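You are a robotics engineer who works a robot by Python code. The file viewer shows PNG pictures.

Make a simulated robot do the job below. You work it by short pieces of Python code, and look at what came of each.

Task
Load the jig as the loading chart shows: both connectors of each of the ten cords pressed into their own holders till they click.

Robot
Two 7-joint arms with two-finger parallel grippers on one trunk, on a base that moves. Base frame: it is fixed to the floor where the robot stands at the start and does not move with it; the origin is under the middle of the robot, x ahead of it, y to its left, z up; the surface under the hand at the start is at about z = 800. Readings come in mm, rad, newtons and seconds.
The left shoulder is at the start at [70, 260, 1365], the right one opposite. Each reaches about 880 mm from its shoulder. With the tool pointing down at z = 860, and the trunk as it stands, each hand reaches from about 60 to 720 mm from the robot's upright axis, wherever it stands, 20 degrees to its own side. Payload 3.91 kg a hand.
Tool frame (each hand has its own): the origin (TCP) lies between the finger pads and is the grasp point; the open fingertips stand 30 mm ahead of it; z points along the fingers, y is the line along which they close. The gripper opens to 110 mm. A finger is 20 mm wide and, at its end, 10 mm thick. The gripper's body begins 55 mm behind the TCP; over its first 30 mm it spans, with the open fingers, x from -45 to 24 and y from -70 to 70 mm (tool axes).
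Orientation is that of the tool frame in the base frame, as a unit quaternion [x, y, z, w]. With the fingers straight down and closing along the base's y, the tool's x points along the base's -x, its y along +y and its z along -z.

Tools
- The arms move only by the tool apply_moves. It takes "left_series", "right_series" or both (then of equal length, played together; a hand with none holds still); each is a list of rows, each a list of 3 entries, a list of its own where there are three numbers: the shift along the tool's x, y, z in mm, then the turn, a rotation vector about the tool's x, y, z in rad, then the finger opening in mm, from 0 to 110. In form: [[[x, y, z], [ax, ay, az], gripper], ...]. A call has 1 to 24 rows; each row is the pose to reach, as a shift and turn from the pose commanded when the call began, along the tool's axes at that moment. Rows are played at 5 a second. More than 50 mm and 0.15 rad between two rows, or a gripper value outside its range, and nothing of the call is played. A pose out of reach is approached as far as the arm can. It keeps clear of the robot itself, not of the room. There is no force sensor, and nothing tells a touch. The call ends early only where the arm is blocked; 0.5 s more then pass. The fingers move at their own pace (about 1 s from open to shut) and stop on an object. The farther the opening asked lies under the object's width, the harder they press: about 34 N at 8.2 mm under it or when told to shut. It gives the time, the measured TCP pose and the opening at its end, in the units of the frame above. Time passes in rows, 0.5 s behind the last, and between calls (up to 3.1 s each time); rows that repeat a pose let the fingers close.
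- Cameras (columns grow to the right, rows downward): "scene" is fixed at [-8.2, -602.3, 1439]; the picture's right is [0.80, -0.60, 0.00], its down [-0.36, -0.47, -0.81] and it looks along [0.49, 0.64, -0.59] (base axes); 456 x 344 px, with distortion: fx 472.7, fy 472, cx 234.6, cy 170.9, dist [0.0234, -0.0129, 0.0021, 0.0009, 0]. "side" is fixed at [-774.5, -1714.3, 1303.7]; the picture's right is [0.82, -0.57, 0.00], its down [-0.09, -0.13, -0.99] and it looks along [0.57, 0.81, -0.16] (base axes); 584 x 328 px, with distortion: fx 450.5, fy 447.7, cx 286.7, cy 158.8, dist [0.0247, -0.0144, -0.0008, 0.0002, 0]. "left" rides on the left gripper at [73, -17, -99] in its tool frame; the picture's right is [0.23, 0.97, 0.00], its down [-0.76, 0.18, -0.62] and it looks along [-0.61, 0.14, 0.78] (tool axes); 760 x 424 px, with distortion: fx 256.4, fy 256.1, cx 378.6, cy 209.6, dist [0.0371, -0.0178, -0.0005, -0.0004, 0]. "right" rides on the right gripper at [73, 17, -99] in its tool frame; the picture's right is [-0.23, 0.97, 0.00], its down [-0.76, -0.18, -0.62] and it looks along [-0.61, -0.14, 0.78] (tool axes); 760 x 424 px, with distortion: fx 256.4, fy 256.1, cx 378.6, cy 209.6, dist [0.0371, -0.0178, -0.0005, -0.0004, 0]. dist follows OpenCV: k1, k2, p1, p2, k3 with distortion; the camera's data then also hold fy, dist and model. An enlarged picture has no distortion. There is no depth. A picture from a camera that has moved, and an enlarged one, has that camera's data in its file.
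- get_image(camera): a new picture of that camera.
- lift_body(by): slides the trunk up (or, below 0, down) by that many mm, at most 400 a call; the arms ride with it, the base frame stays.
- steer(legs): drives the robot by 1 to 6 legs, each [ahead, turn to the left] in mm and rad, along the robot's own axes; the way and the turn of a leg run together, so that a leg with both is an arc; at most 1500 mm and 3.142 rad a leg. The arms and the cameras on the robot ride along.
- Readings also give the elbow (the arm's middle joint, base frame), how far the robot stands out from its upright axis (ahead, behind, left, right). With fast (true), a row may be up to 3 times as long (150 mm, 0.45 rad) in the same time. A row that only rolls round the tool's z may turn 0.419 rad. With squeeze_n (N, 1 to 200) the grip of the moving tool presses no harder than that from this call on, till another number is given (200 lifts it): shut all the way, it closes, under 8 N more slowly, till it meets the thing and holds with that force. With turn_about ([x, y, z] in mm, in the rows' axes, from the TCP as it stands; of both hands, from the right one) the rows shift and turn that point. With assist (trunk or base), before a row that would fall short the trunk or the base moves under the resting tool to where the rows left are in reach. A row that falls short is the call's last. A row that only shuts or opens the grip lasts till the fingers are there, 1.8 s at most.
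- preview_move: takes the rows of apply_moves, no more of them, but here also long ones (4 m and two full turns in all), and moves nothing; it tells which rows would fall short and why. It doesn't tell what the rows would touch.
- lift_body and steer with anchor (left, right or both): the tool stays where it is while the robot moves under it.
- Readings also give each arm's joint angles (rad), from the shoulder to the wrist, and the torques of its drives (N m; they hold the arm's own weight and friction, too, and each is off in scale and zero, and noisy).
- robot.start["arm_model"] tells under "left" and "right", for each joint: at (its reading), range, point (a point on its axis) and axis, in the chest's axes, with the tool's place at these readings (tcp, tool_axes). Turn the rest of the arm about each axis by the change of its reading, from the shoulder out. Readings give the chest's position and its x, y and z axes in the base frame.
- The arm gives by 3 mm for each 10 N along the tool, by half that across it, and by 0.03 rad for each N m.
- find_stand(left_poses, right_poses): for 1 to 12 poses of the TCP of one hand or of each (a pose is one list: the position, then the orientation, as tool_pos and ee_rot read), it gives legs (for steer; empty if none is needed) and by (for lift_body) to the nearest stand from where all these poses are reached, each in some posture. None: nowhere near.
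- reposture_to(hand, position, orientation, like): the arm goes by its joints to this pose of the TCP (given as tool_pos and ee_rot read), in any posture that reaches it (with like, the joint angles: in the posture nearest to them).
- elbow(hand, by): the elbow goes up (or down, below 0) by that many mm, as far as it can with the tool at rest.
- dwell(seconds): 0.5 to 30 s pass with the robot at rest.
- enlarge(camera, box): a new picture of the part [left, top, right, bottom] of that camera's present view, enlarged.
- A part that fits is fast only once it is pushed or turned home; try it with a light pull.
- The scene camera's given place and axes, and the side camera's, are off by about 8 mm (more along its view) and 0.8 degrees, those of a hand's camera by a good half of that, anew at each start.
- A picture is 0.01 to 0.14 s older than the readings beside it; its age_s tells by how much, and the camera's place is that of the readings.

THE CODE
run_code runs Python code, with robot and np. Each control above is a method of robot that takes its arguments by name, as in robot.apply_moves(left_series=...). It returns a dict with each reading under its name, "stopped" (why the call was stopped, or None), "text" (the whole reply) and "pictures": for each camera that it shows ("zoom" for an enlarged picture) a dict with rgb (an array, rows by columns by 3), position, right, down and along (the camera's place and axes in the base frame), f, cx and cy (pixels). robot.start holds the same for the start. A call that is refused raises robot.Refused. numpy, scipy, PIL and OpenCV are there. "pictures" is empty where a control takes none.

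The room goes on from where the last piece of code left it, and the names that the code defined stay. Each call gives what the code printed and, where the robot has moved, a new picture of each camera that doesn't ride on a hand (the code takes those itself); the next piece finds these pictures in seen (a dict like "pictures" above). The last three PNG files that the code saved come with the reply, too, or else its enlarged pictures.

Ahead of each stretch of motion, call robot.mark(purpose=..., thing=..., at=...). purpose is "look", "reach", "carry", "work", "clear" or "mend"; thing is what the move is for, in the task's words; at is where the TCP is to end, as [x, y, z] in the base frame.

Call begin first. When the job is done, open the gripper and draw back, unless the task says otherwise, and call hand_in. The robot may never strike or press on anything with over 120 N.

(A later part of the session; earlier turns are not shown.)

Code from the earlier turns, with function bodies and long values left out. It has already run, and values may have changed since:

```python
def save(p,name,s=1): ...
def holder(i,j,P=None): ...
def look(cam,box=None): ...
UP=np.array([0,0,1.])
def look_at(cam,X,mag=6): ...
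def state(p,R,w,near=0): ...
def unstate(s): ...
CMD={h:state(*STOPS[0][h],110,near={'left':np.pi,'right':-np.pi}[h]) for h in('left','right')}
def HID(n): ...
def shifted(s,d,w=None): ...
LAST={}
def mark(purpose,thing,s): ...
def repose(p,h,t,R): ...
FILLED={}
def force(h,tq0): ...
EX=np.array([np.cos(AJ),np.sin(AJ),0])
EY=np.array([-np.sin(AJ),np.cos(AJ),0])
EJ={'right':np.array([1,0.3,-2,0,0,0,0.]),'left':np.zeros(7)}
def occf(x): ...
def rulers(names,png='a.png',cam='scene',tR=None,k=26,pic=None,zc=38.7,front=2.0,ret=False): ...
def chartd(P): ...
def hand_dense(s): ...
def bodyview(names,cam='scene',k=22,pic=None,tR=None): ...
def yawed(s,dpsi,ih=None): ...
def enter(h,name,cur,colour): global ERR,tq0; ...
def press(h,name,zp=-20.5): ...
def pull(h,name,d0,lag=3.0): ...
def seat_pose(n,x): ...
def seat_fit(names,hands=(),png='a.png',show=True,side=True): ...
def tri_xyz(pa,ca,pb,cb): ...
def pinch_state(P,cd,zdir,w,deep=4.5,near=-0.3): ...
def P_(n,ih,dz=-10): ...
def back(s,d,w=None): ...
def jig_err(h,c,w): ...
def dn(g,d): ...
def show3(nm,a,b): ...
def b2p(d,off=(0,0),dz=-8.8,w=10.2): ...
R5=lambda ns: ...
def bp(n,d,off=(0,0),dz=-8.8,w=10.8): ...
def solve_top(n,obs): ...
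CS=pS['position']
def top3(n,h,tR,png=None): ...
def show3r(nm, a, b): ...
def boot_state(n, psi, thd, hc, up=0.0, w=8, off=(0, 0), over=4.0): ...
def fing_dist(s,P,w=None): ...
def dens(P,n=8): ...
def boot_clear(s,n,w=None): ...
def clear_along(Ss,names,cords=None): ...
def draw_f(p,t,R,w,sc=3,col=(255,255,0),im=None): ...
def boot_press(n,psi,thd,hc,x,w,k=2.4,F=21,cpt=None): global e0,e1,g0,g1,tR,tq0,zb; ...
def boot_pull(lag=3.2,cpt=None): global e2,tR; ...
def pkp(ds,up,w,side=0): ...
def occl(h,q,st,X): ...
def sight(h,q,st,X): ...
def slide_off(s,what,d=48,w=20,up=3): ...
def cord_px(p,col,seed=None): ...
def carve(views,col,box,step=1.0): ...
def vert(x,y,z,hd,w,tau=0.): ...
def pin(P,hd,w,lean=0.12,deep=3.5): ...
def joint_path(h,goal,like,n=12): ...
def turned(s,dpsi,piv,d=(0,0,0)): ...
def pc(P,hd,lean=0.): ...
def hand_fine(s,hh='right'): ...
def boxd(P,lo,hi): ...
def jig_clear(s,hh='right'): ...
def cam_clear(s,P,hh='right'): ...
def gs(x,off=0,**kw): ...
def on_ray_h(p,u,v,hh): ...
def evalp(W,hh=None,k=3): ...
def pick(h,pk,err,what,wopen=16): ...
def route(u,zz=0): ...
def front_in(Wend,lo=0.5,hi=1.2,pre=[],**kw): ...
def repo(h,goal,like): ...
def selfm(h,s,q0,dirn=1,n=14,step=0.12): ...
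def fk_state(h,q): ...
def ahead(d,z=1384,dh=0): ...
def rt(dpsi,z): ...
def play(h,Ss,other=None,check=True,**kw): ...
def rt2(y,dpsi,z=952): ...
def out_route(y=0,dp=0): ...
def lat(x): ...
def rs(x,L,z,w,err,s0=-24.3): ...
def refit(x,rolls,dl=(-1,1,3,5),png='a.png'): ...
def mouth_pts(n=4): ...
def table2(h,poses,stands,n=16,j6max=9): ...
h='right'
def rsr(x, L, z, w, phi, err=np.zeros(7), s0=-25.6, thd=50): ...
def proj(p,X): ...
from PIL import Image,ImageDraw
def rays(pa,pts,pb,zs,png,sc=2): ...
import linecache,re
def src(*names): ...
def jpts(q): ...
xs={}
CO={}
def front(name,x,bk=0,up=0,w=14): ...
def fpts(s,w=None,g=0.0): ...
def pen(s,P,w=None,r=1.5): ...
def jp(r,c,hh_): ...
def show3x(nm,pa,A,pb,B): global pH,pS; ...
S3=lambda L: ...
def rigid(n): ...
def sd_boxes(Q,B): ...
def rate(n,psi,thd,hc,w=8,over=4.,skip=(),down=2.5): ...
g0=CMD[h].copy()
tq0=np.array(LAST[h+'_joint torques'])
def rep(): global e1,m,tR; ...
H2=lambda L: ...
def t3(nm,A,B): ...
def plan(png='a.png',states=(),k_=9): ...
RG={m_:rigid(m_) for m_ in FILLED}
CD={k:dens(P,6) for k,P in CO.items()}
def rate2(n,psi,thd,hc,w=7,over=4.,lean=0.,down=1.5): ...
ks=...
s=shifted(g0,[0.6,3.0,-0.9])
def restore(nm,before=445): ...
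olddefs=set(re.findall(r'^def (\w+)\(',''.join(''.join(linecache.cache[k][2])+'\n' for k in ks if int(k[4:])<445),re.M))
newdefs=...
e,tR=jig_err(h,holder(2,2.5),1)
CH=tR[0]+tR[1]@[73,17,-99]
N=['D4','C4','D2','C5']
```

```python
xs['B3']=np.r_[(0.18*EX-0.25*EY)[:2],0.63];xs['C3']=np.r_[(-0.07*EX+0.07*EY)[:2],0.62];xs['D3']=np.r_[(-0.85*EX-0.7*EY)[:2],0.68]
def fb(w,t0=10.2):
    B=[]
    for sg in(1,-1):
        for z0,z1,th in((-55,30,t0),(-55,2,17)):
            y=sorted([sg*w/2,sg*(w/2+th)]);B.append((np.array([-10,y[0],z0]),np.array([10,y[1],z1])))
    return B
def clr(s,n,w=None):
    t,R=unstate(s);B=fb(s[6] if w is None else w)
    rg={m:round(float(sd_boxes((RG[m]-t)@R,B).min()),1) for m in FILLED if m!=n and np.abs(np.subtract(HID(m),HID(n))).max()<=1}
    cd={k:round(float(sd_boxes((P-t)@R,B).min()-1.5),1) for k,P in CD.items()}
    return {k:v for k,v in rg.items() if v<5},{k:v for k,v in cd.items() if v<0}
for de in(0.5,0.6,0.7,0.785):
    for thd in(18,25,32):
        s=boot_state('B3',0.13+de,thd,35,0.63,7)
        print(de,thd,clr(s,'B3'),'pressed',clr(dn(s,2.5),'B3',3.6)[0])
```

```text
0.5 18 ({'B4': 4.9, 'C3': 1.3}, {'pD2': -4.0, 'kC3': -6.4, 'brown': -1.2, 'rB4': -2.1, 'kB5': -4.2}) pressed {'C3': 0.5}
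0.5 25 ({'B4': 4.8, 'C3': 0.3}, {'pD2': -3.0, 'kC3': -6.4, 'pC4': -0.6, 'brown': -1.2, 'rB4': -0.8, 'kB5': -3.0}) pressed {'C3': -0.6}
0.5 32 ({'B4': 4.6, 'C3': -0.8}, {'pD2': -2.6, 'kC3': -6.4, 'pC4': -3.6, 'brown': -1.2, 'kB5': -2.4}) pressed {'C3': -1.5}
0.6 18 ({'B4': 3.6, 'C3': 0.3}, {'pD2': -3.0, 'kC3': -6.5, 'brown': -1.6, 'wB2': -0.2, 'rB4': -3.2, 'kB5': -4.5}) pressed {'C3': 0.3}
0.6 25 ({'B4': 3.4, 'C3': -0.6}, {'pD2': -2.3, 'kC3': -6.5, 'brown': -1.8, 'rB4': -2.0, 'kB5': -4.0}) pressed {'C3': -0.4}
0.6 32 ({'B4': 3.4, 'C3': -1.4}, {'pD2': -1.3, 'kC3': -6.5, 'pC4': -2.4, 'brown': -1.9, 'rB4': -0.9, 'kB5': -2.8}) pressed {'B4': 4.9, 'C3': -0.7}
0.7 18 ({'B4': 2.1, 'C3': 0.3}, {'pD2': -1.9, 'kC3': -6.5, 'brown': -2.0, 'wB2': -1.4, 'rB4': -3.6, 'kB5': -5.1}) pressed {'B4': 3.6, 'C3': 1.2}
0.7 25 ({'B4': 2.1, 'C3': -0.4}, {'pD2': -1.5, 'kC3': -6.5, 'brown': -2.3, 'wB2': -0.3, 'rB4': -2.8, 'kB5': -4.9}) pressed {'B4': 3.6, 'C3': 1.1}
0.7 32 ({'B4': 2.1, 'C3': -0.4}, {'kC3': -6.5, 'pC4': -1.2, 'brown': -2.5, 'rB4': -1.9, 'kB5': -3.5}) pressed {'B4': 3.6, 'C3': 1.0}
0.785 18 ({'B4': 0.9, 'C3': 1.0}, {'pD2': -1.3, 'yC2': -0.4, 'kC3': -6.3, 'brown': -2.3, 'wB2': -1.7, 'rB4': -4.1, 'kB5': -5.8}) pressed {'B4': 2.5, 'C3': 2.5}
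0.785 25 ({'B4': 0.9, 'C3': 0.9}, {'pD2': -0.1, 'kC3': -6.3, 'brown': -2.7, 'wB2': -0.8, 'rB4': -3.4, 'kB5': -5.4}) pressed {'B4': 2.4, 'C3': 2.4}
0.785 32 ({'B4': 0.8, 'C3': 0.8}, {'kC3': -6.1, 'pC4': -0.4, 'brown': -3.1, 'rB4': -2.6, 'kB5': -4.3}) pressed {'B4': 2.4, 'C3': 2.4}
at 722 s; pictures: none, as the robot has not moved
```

```python
n='B3';x=xs[n];psi=0.13+0.72;thd=30;hc=35;f=(hc+10)/49;wo=6.6
tgt=boot_state(n,psi,thd,hc,x[2],wo,(f*(x@EX),f*(x@EY)));AH=-np.array([np.cos(psi),np.sin(psi),0]);LT=np.array([-np.sin(psi),np.cos(psi),0])
def av(a,v,l=0,w=None): 
    s=shifted(tgt,a*AH+v*UP+l*LT)
    if w is not None: s[6]=w
    return s
for a,v in((22,55),(16,34),(15,26),(15,18),(14.5,12),(14,8),(8,3.5),(3,1),(0,0)): print((a,v),*clr(av(a,v),n))
EJ[h]=np.array([-0.3,-0.3,0,0,-0.006,0.004,0])
W=[np.array([325,28,935,0.4,0.7,0,3]),av(24,50)-EJ[h],av(15.5,30)-EJ[h]]
Ss=evalp(W,k=1);print(np.round(Ss,2));print([round(min(pen(s_,CO[k],w=15) for k in CO),1) for s_ in Ss])
print(chartd(hand_dense(tgt)),jig_clear(tgt))
plan('a.png',[av(15,18),tgt])
```

```text
(22, 55) {} {}
(16, 34) {} {}
(15, 26) {} {}
(15, 18) {} {'pC4': -3.5}
(14.5, 12) {'C4': 4.2} {'yD4': -0.4, 'pC4': -5.5, 'kB5': -0.1}
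(14, 8) {'B4': 3.8, 'C3': 1.8, 'C4': 2.8} {'yD4': -1.6, 'kC3': -2.5, 'pC4': -6.5}
(8, 3.5) {'B4': 1.8, 'C3': 0.2} {'yD4': -2.1, 'kC3': -4.3, 'pC4': -4.4, 'rB4': -0.4, 'kB5': -1.2}
(3, 1) {'B4': 1.6, 'C3': 0.0} {'kC3': -5.6, 'pC4': -2.1, 'brown': -1.1, 'rB4': -1.3, 'kB5': -3.1}
(0, 0) {'B4': 1.7, 'C3': 0.3} {'kC3': -6.1, 'brown': -2.6, 'rB4': -2.2, 'kB5': -4.1}
8 ok q3 max -1.99 j5 min -0.28 j6 min -0.99 j2 min 1.21 end [ 1.19  1.25 -1.99  1.74 -0.27 -0.27 -1.58]
[[ 0.88  1.21 -2.06  2.03  0.52 -0.99 -1.56]
 [ 0.95  1.27 -2.04  2.03  0.3  -0.87 -1.49]
 [ 1.04  1.32 -2.03  2.01  0.09 -0.72 -1.45]
 [ 1.11  1.33 -2.01  1.96 -0.08 -0.57 -1.46]
 [ 1.18  1.32 -1.99  1.88 -0.21 -0.42 -1.51]
 [ 1.21  1.3  -1.99  1.81 -0.28 -0.32 -1.56]
 [ 1.21  1.27 -1.99  1.76 -0.28 -0.28 -1.58]
 [ 1.19  1.25 -1.99  1.74 -0.27 -0.27 -1.58]]
dq [0.09 0.06 0.02 0.07 0.22 0.15 0.07] chart 146 jig [[123, 78, 163], [213, 163, 262]]
[[322.13  28.15 920.7    0.26   0.77  -0.     0.83]
 [326.33  28.87 928.41   0.36   0.72  -0.     2.15]
 [335.25  31.13 934.61   0.48   0.67  -0.     3.51]
 [347.19  34.5  937.96   0.61   0.62  -0.     4.64]
 [360.93  38.7  939.07   0.73   0.57  -0.     5.64]
 [371.31  42.49 937.18   0.82   0.54  -0.     6.35]
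 [377.47  46.6  927.89   0.85   0.53  -0.     6.6 ]
 [379.25  48.63 921.55   0.85   0.53  -0.     6.6 ]]
[np.float64(22.1), np.float64(23.0), np.float64(21.1), np.float64(15.9), np.float64(10.8), np.float64(11.7), np.float64(6.2), np.float64(2.7)]
121.12058902973686 [[94, 45, 143], [183, 133, 232]]
at 722 s; pictures: scene, side, a.png
```

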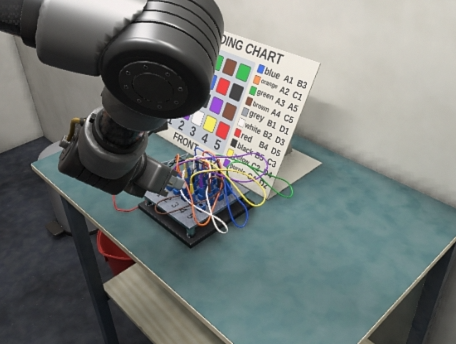

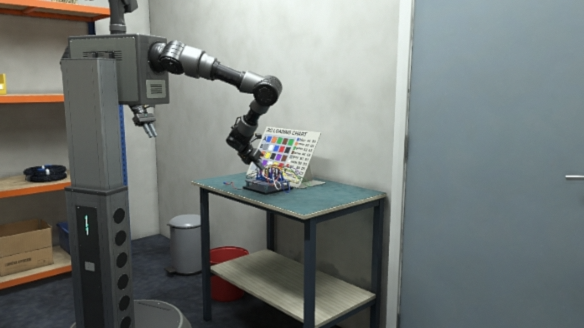

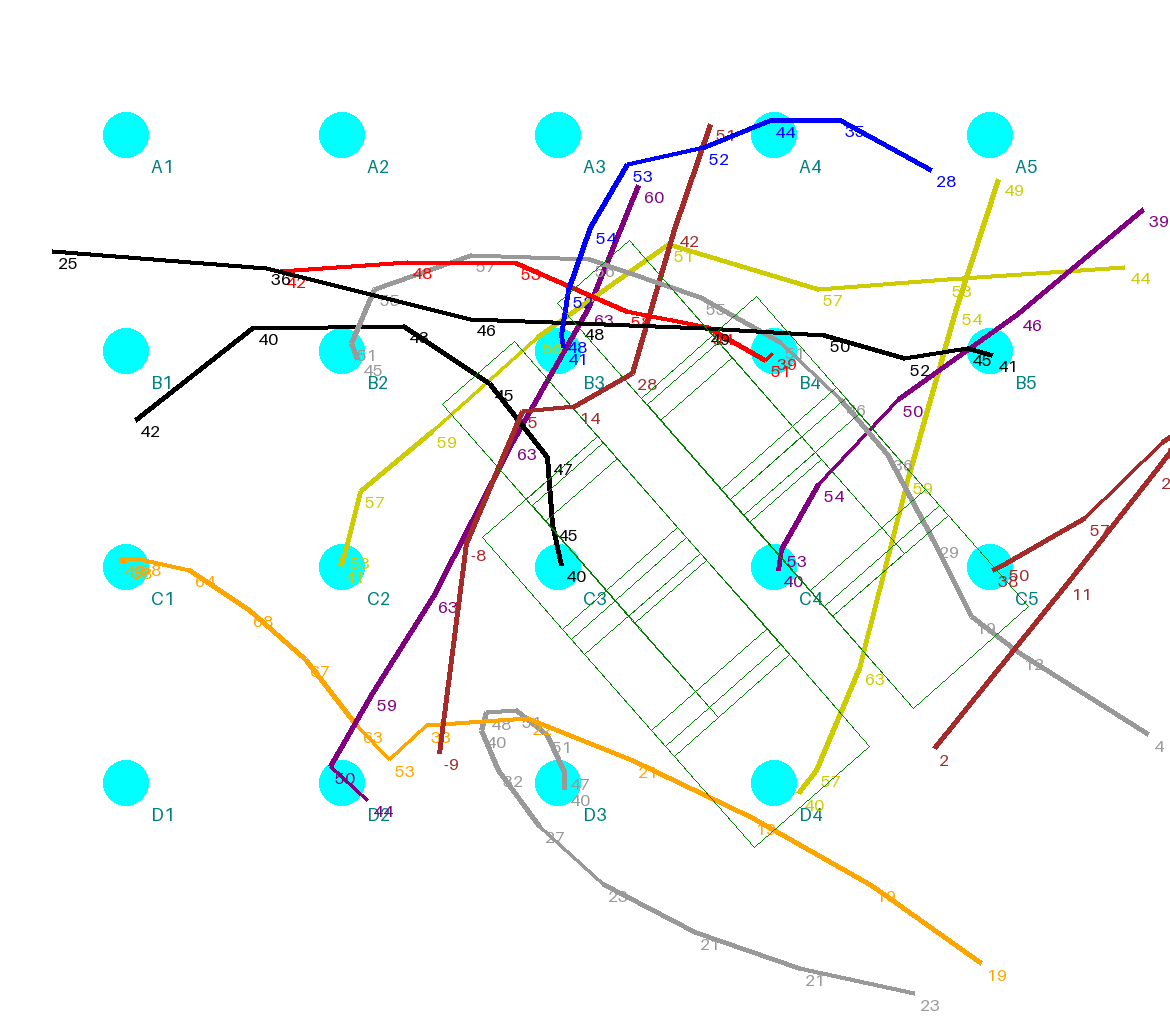

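```python
Ss=[shifted(s_,0,wo) for s_ in Ss]
mark('mend','blue connector in B3',tgt)
play(h,Ss,squeeze_n=200)
cpt=holder(1.5,2.3)
e,tR=jig_err(h,cpt,wo);CH=tR[0]+tR[1]@[73,17,-99]
def where(): 
    d=(state(*tR,0,CMD[h][3])-tgt)[:3];print('tool at a %.2f v %.2f left %.2f'%(d@AH,d[2],d@LT));return d
where()
pH3=repose(look('right',[280,40,480,220]),h,*tR);save(pH3,'a.png',2)
```

```text
t=723.9 right tip [379.52  50.77 920.36] err [ 0.27  2.14 -1.19] [-0.0006, -0.0017, 0.0082] w 6.0 q [ 1.17  1.26 -1.96  1.74 -0.28 -0.27 -1.58] chest 1403.4
jig fit [33] 0.16 err [-0.59  0.32  0.07] [0.0004, -0.0024, 0.0087]
tool at a 15.23 v 30.07 left 0.63
at 724 s; pictures: scene, side, a.png
```

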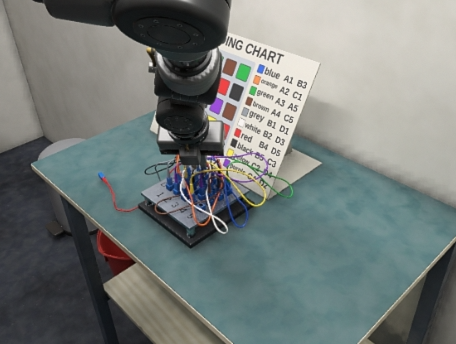

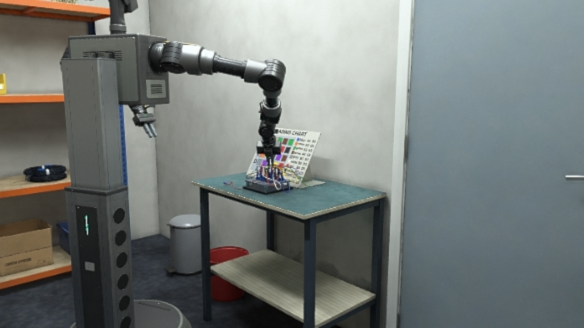

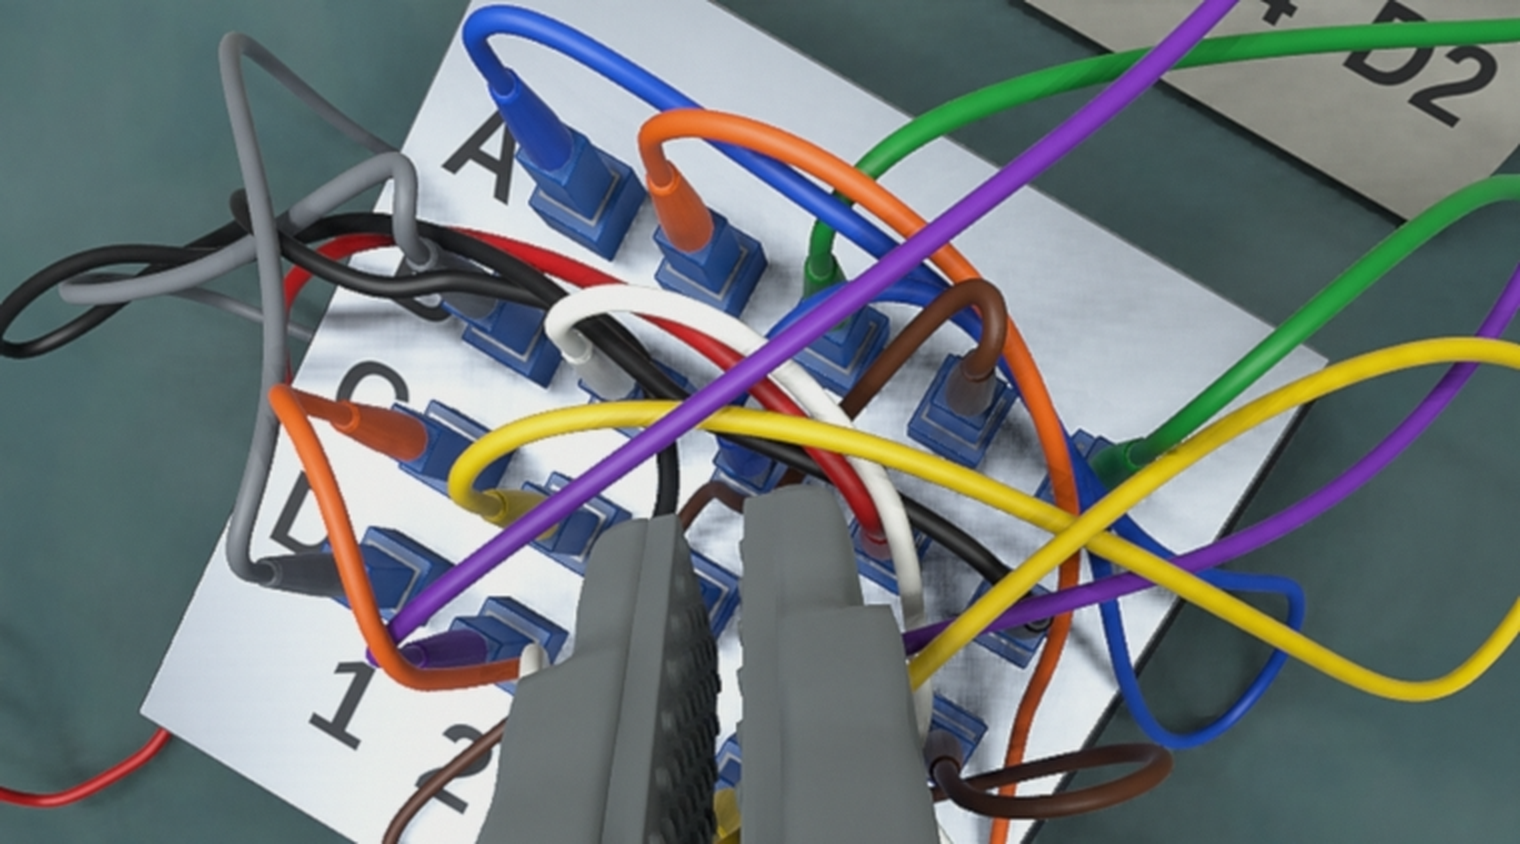

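```python
def fing_over(p,t,R,w,sc=3,extra=()):
    im=Image.fromarray(p['rgb']).resize((p['rgb'].shape[1]*sc,p['rgb'].shape[0]*sc),Image.BICUBIC);d=ImageDraw.Draw(im)
    for lo,hi in fb(w,10.0)[::2]:
        P=np.array([[a,b,c] for a in(lo[0],hi[0]) for b in(lo[1],hi[1]) for c in(2,hi[2])])@R.T+t;q=(proj(p,P)+.5)*sc-.5
        for i in range(8):
            for k in(1,2,4):
                if i<i^k: d.line([tuple(q[i]),tuple(q[i^k])],fill='lime',width=1)
    for X in extra:
        u,v=(proj(p,X)[0]+.5)*sc-.5;d.ellipse([u-3,v-3,u+3,v+3],fill='red')
    return im
tops=[holder(*HID(m_))+38.7*UP for m_ in('B3','B4','C3','C4')]
pS2=look_at('scene',holder(1.5,2.5)+[0,0,50],7)
fing_over(pS2,*tR,6.0,extra=tops).save('a.png')
fing_over(repose(look('right',[345,100,425,180]),h,*tR),*tR,6.0,sc=2,extra=tops).save('b.png')
```

```text
at 724 s; pictures: a.png, b.png
```

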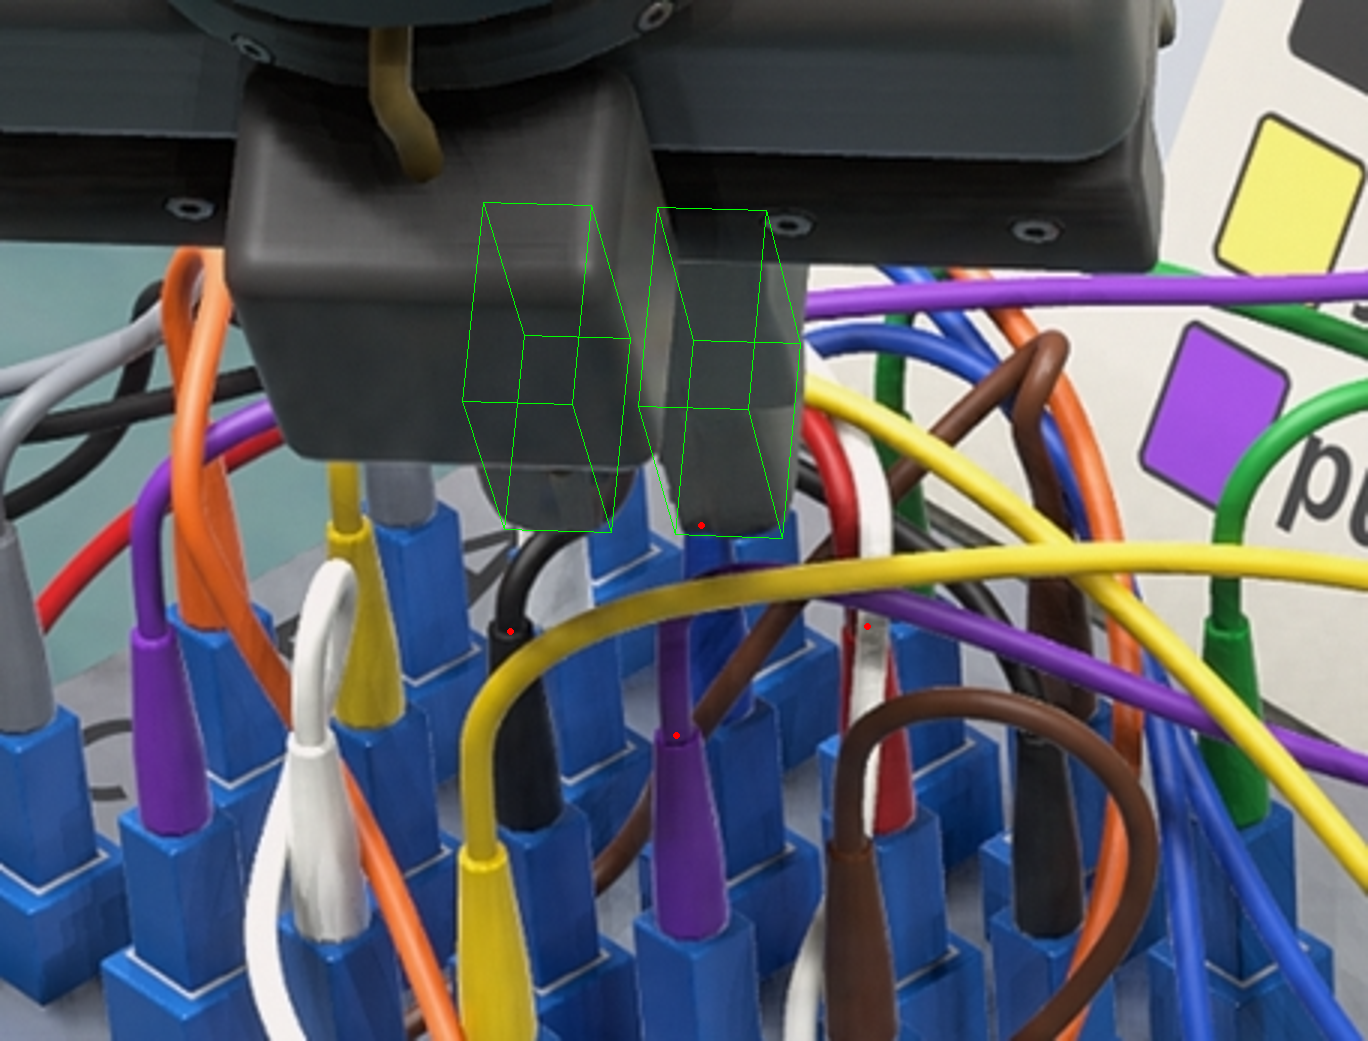

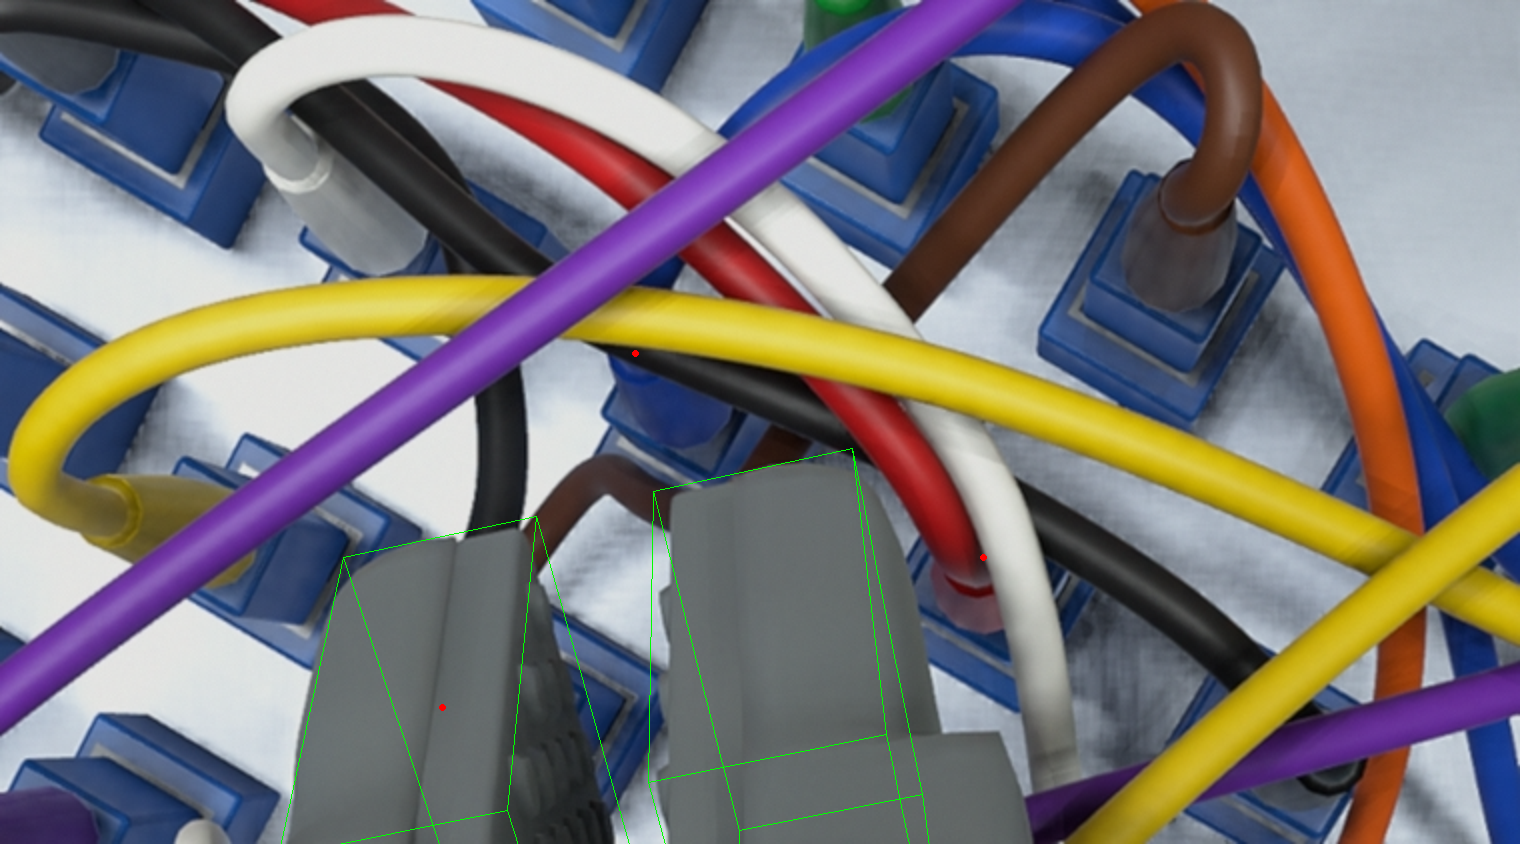

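```python
tq0=np.array(LAST[h+'_joint torques'])
play(h,[av(a,v,0.3)-e for a,v in((15,26),(14.8,19),(14.4,13),(14,9.5),(13,8))],check=False);print('force',force(h,tq0))
e,tR=jig_err(h,cpt,6.0);where()
fing_over(look_at('scene',holder(1.5,2.5)+[0,0,42],7),*tR,6.0,sc=2,extra=tops).save('a.png')
fing_over(repose(look('right',[335,100,435,190]),h,*tR),*tR,6.0,sc=2,extra=tops).save('b.png')
```

```text
t=725.1 right tip [383.22  53.8  902.03] err [2.25 3.71 2.55] [0.0001, 0.0068, 0.0045] w 6.1 q [ 1.13  1.21 -1.98  1.68 -0.22 -0.26 -1.59] chest 1406.1
force [  0.09   0.92 -10.66]
jig fit [22] 0.12 err [1.88 1.66 3.19] [-0.0004, 0.0067, 0.005]
tool at a 10.36 v 11.12 left -0.67
at 725 s; pictures: scene, side, a.png, b.png
```

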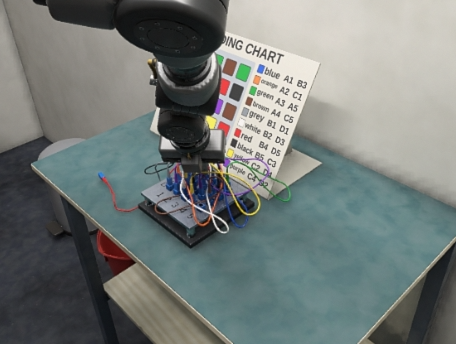

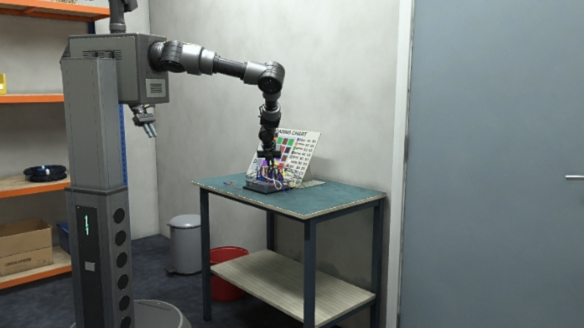

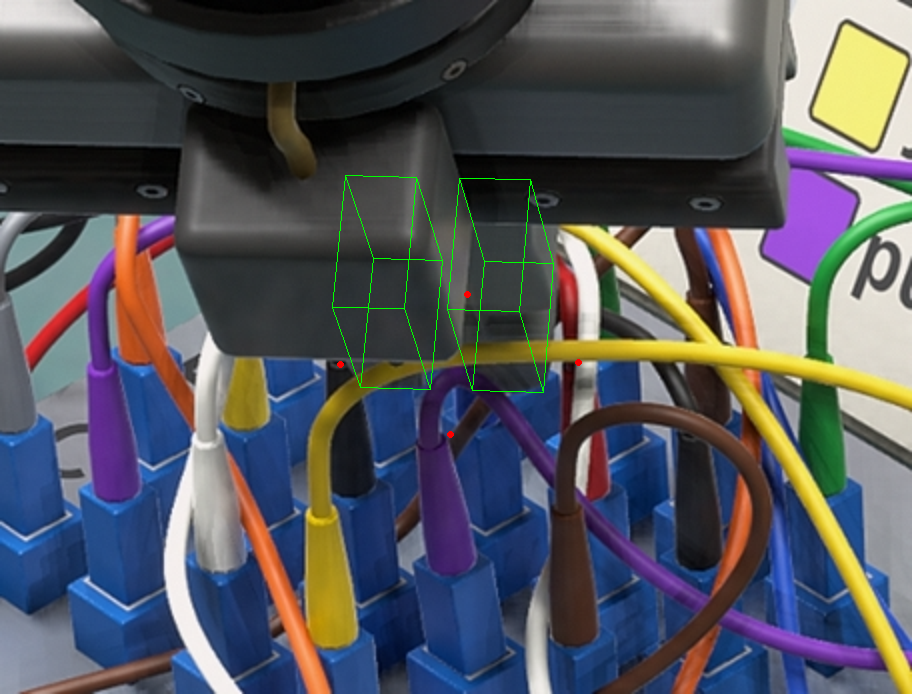

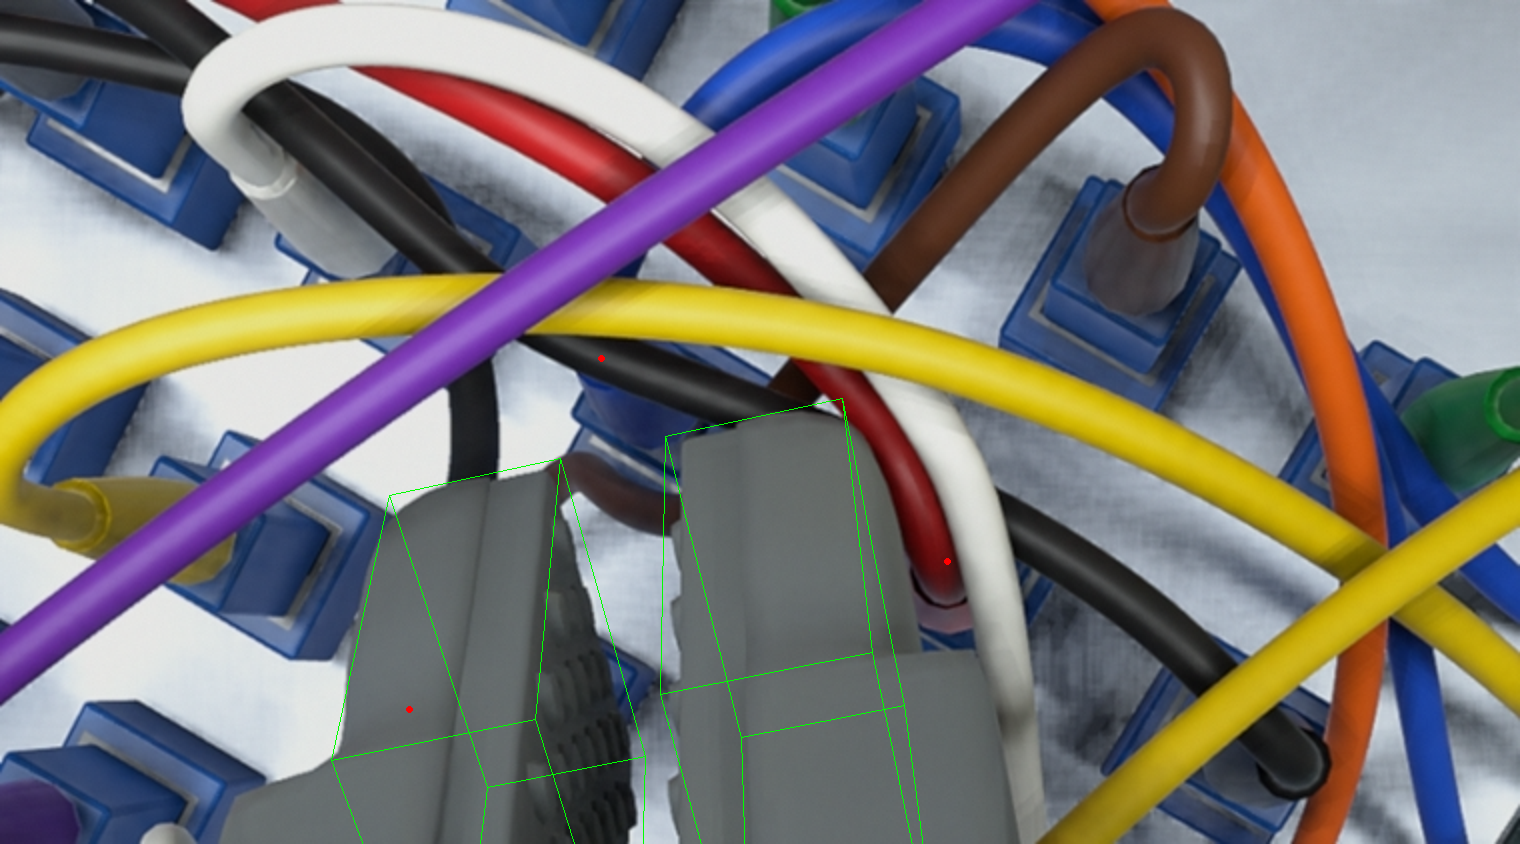

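```python
ef=np.array([-0.3,0.5,0.3,0,-0.001,0.007,0])
play(h,[av(a,v,0.8)-ef for a,v in((9,9),(5,8.5),(3,7.5))],check=False);print('force',force(h,tq0))
e,tR=jig_err(h,cpt,6.0);where()
fing_over(look_at('scene',holder(1.5,2.5)+[0,0,42],7),*tR,6.0,sc=2,extra=tops).save('a.png')
fing_over(repose(look('right',[335,100,435,190]),h,*tR),*tR,6.0,sc=2,extra=tops).save('b.png')
```

```text
t=726.0 right tip [386.02  55.75 900.14] err [-0.88 -2.    1.4 ] [-0.0038, 0.0024, 0.0045] w 6.1 q [ 1.13  1.19 -1.98  1.66 -0.23 -0.26 -1.57] chest 1405.8
force [ 2.14  4.14 -7.31]
jig fit [18] 0.15 err [-1.45 -3.04  1.25] [-0.0043, 0.0019, 0.0046]
tool at a 6.42 v 8.45 left -0.67
at 726 s; pictures: scene, side, a.png, b.png
```

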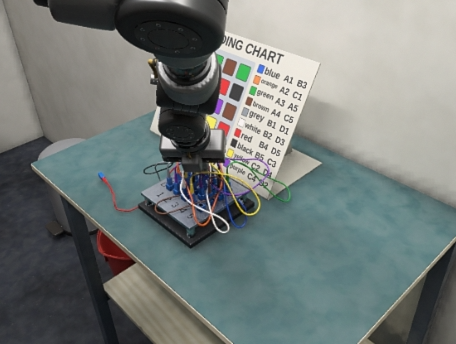

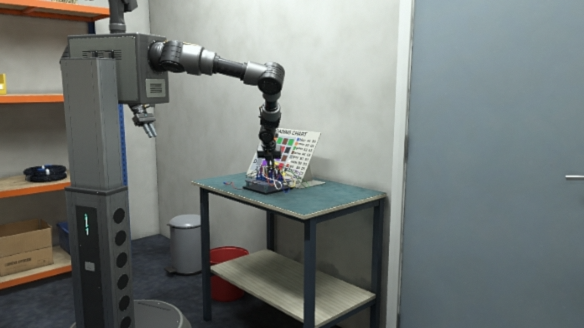

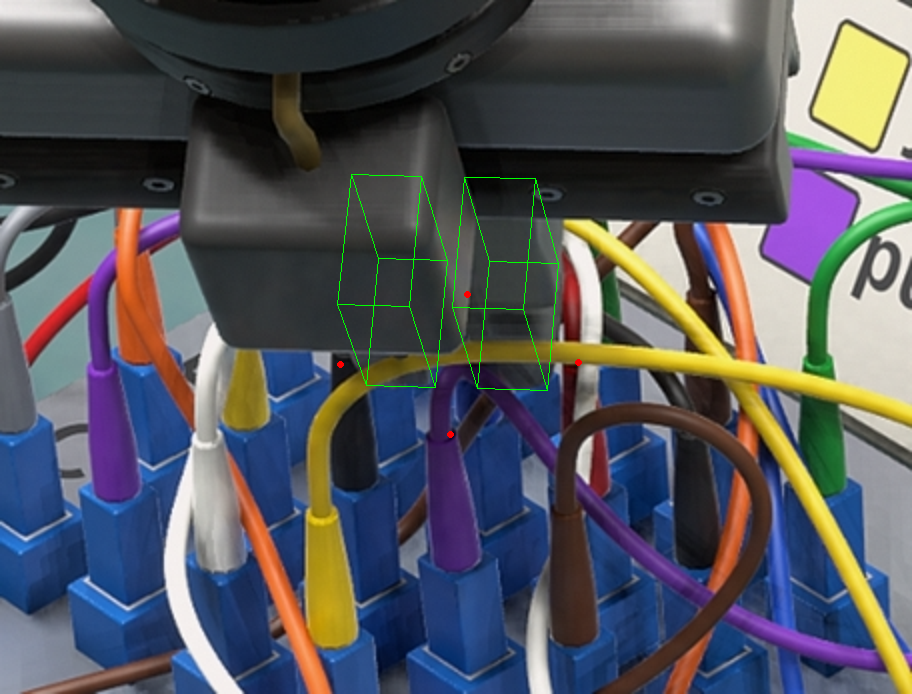

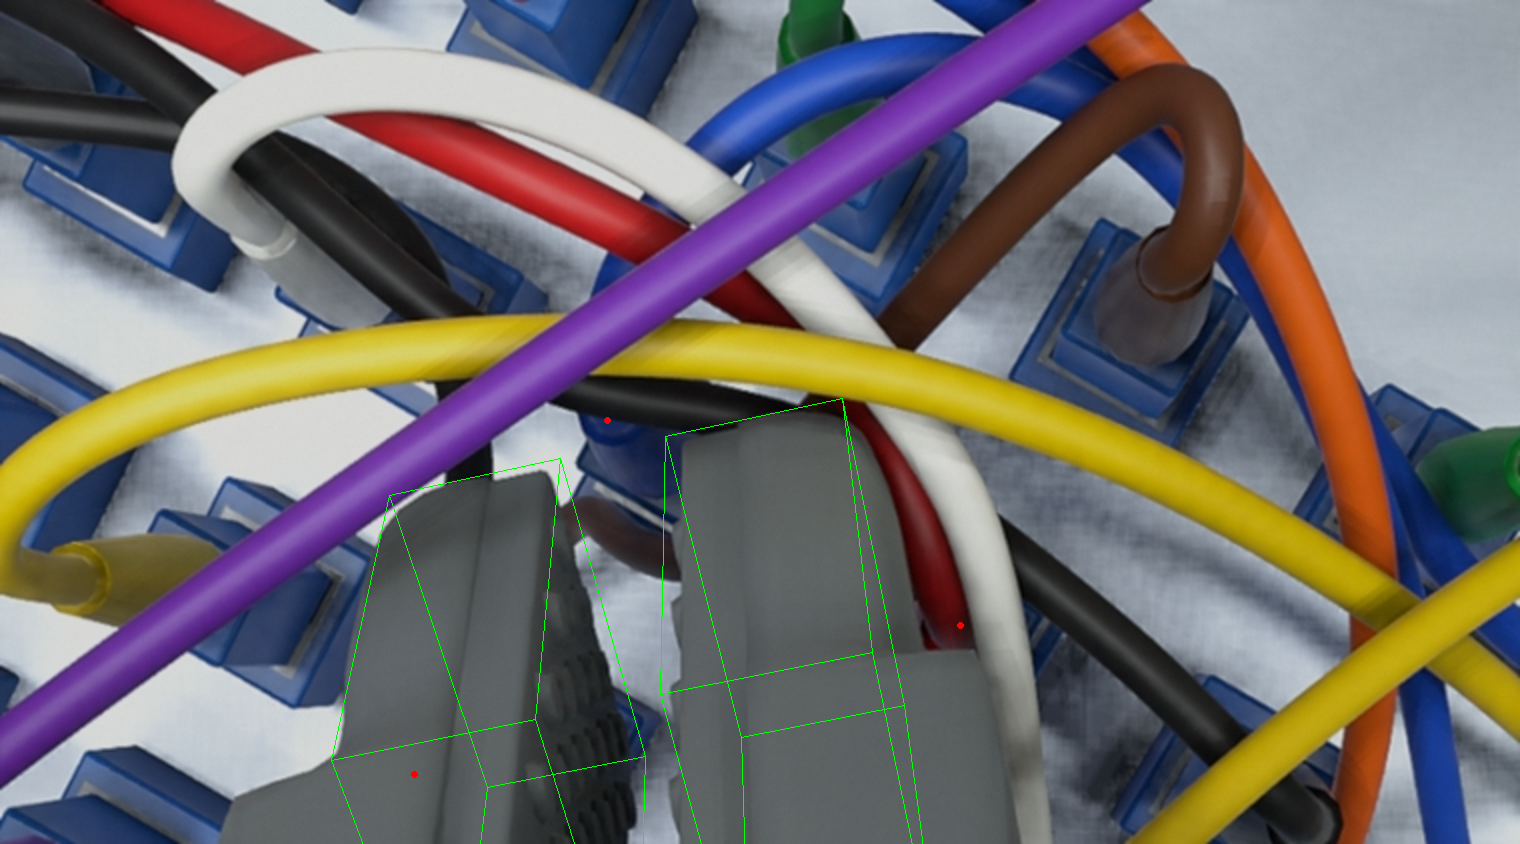

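```python
play(h,[av(a,v,1.9)-ef for a,v in((2,6),(0.3,4),(-0.5,3))],check=False);print('force',force(h,tq0))
e,tR=jig_err(h,cpt,6.0);where()
fing_over(look_at('scene',holder(1.5,2.5)+[0,0,35],7),*tR,6.0,sc=2,extra=tops).save('a.png')
fing_over(repose(look('right',[335,100,435,190]),h,*tR),*tR,6.0,sc=2,extra=tops).save('b.png')
```

```text
t=727.1 right tip [388.56  58.4  894.51] err [ 0.18 -2.7   0.26] [-0.0052, -0.0003, 0.0027] w 6.1 q [ 1.13  1.18 -1.97  1.65 -0.22 -0.26 -1.57] chest 1405.7
force [ 2.95  5.42 -7.86]
jig fit [20] 0.19 err [-1.31 -3.34  0.35] [-0.0051, -0.0007, 0.004]
tool at a 3.06 v 3.05 left 0.12
at 727 s; pictures: scene, side, a.png, b.png
```

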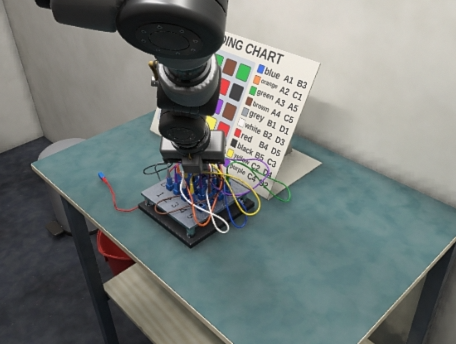

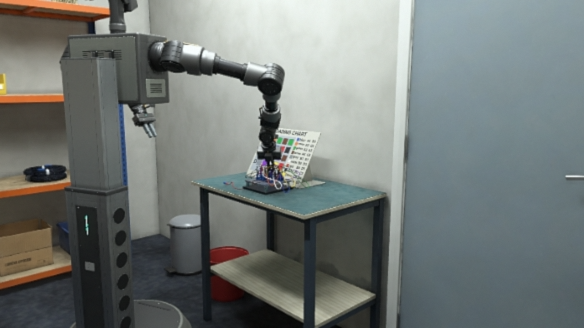

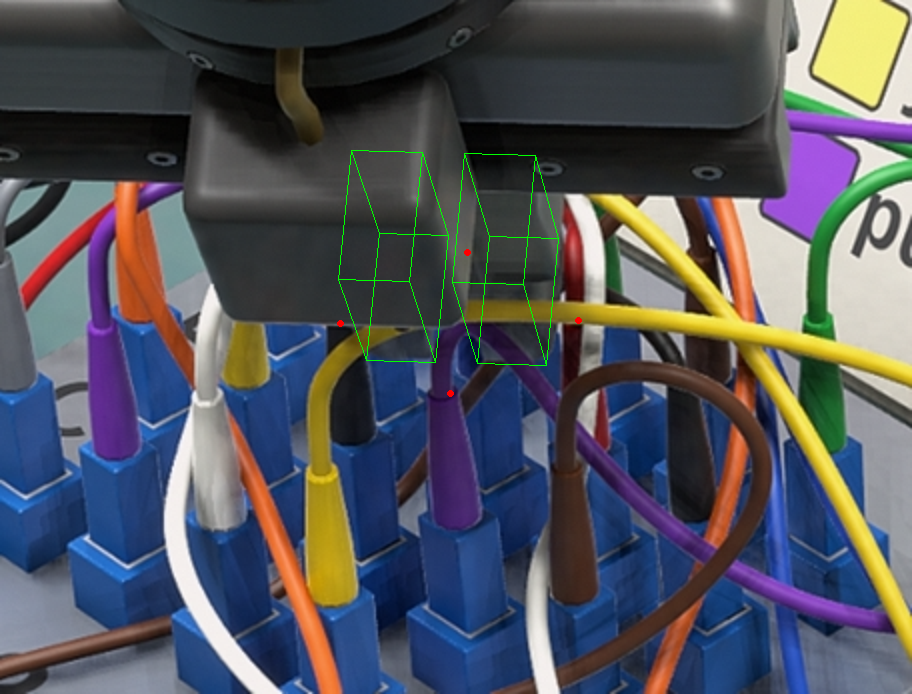

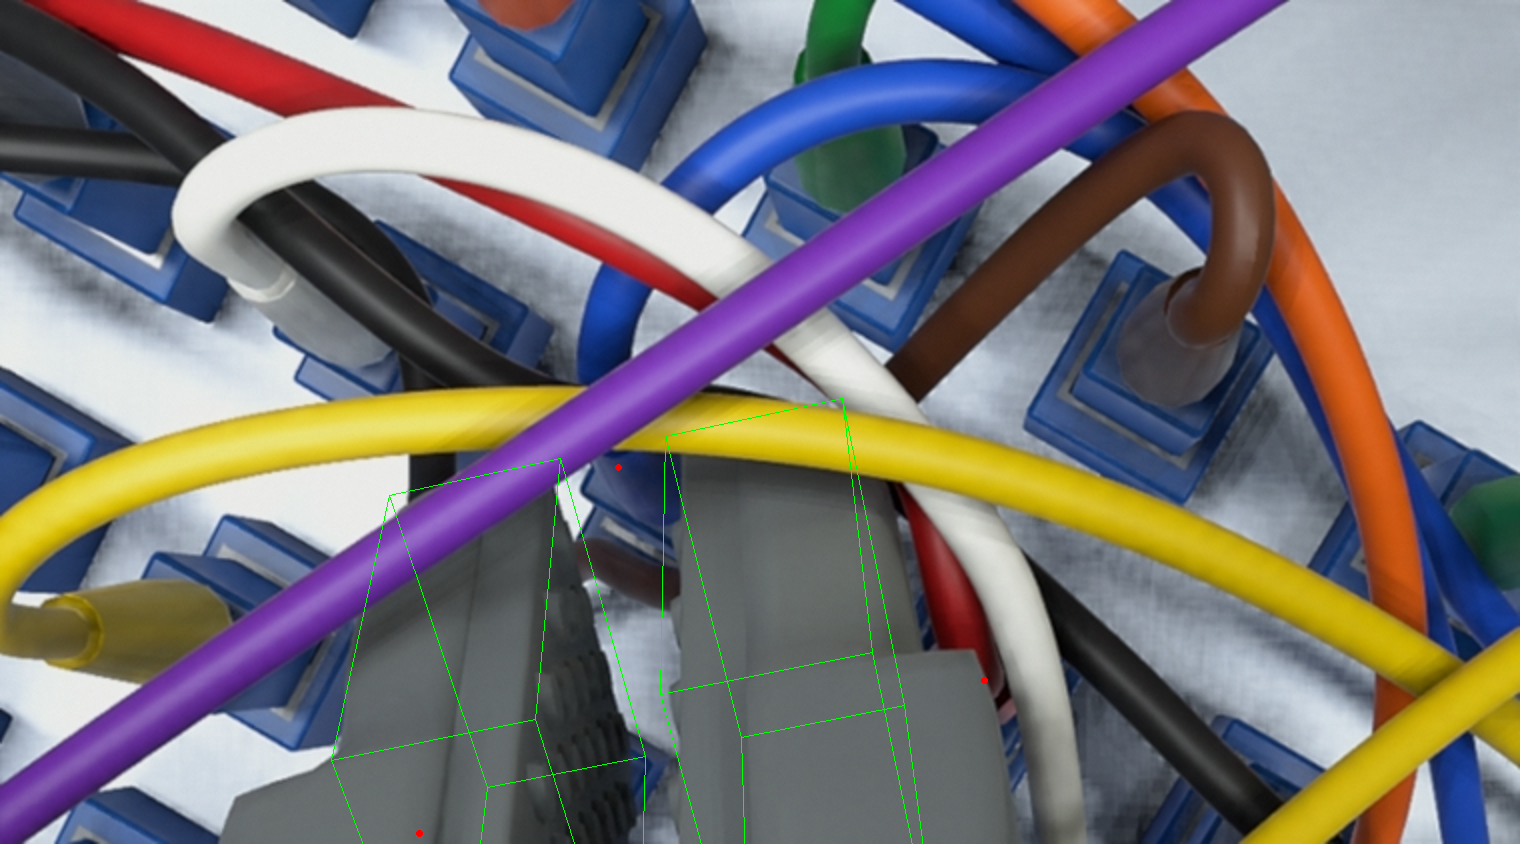

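```python
play(h,[av(a,v,1.9)-ef for a,v in((-1.3,1),(-2.0,-1.0))],check=False);print('force',force(h,tq0))
e,tR=jig_err(h,cpt,6.0);where()
fing_over(look_at('scene',holder(1.5,2.5)+[0,0,35],7),*tR,6.0,sc=2,extra=tops).save('a.png')
fing_over(repose(look('right',[345,110,425,180]),h,*tR),*tR,6.0,sc=2,extra=tops).save('b.png')
```

```text
t=727.9 right tip [389.53  60.15 891.61] err [ 0.15 -2.08  1.36] [-0.0053, -0.0007, 0.0027] w 6.1 q [ 1.12  1.17 -1.97  1.63 -0.22 -0.26 -1.57] chest 1405.8
force [ 2.69  5.32 -8.41]
jig fit [21] 0.16 err [-1.21 -4.03  1.08] [-0.0055, -0.0012, 0.0039]
tool at a 2.01 v -0.22 left -0.41
at 728 s; pictures: scene, side, a.png, b.png
```

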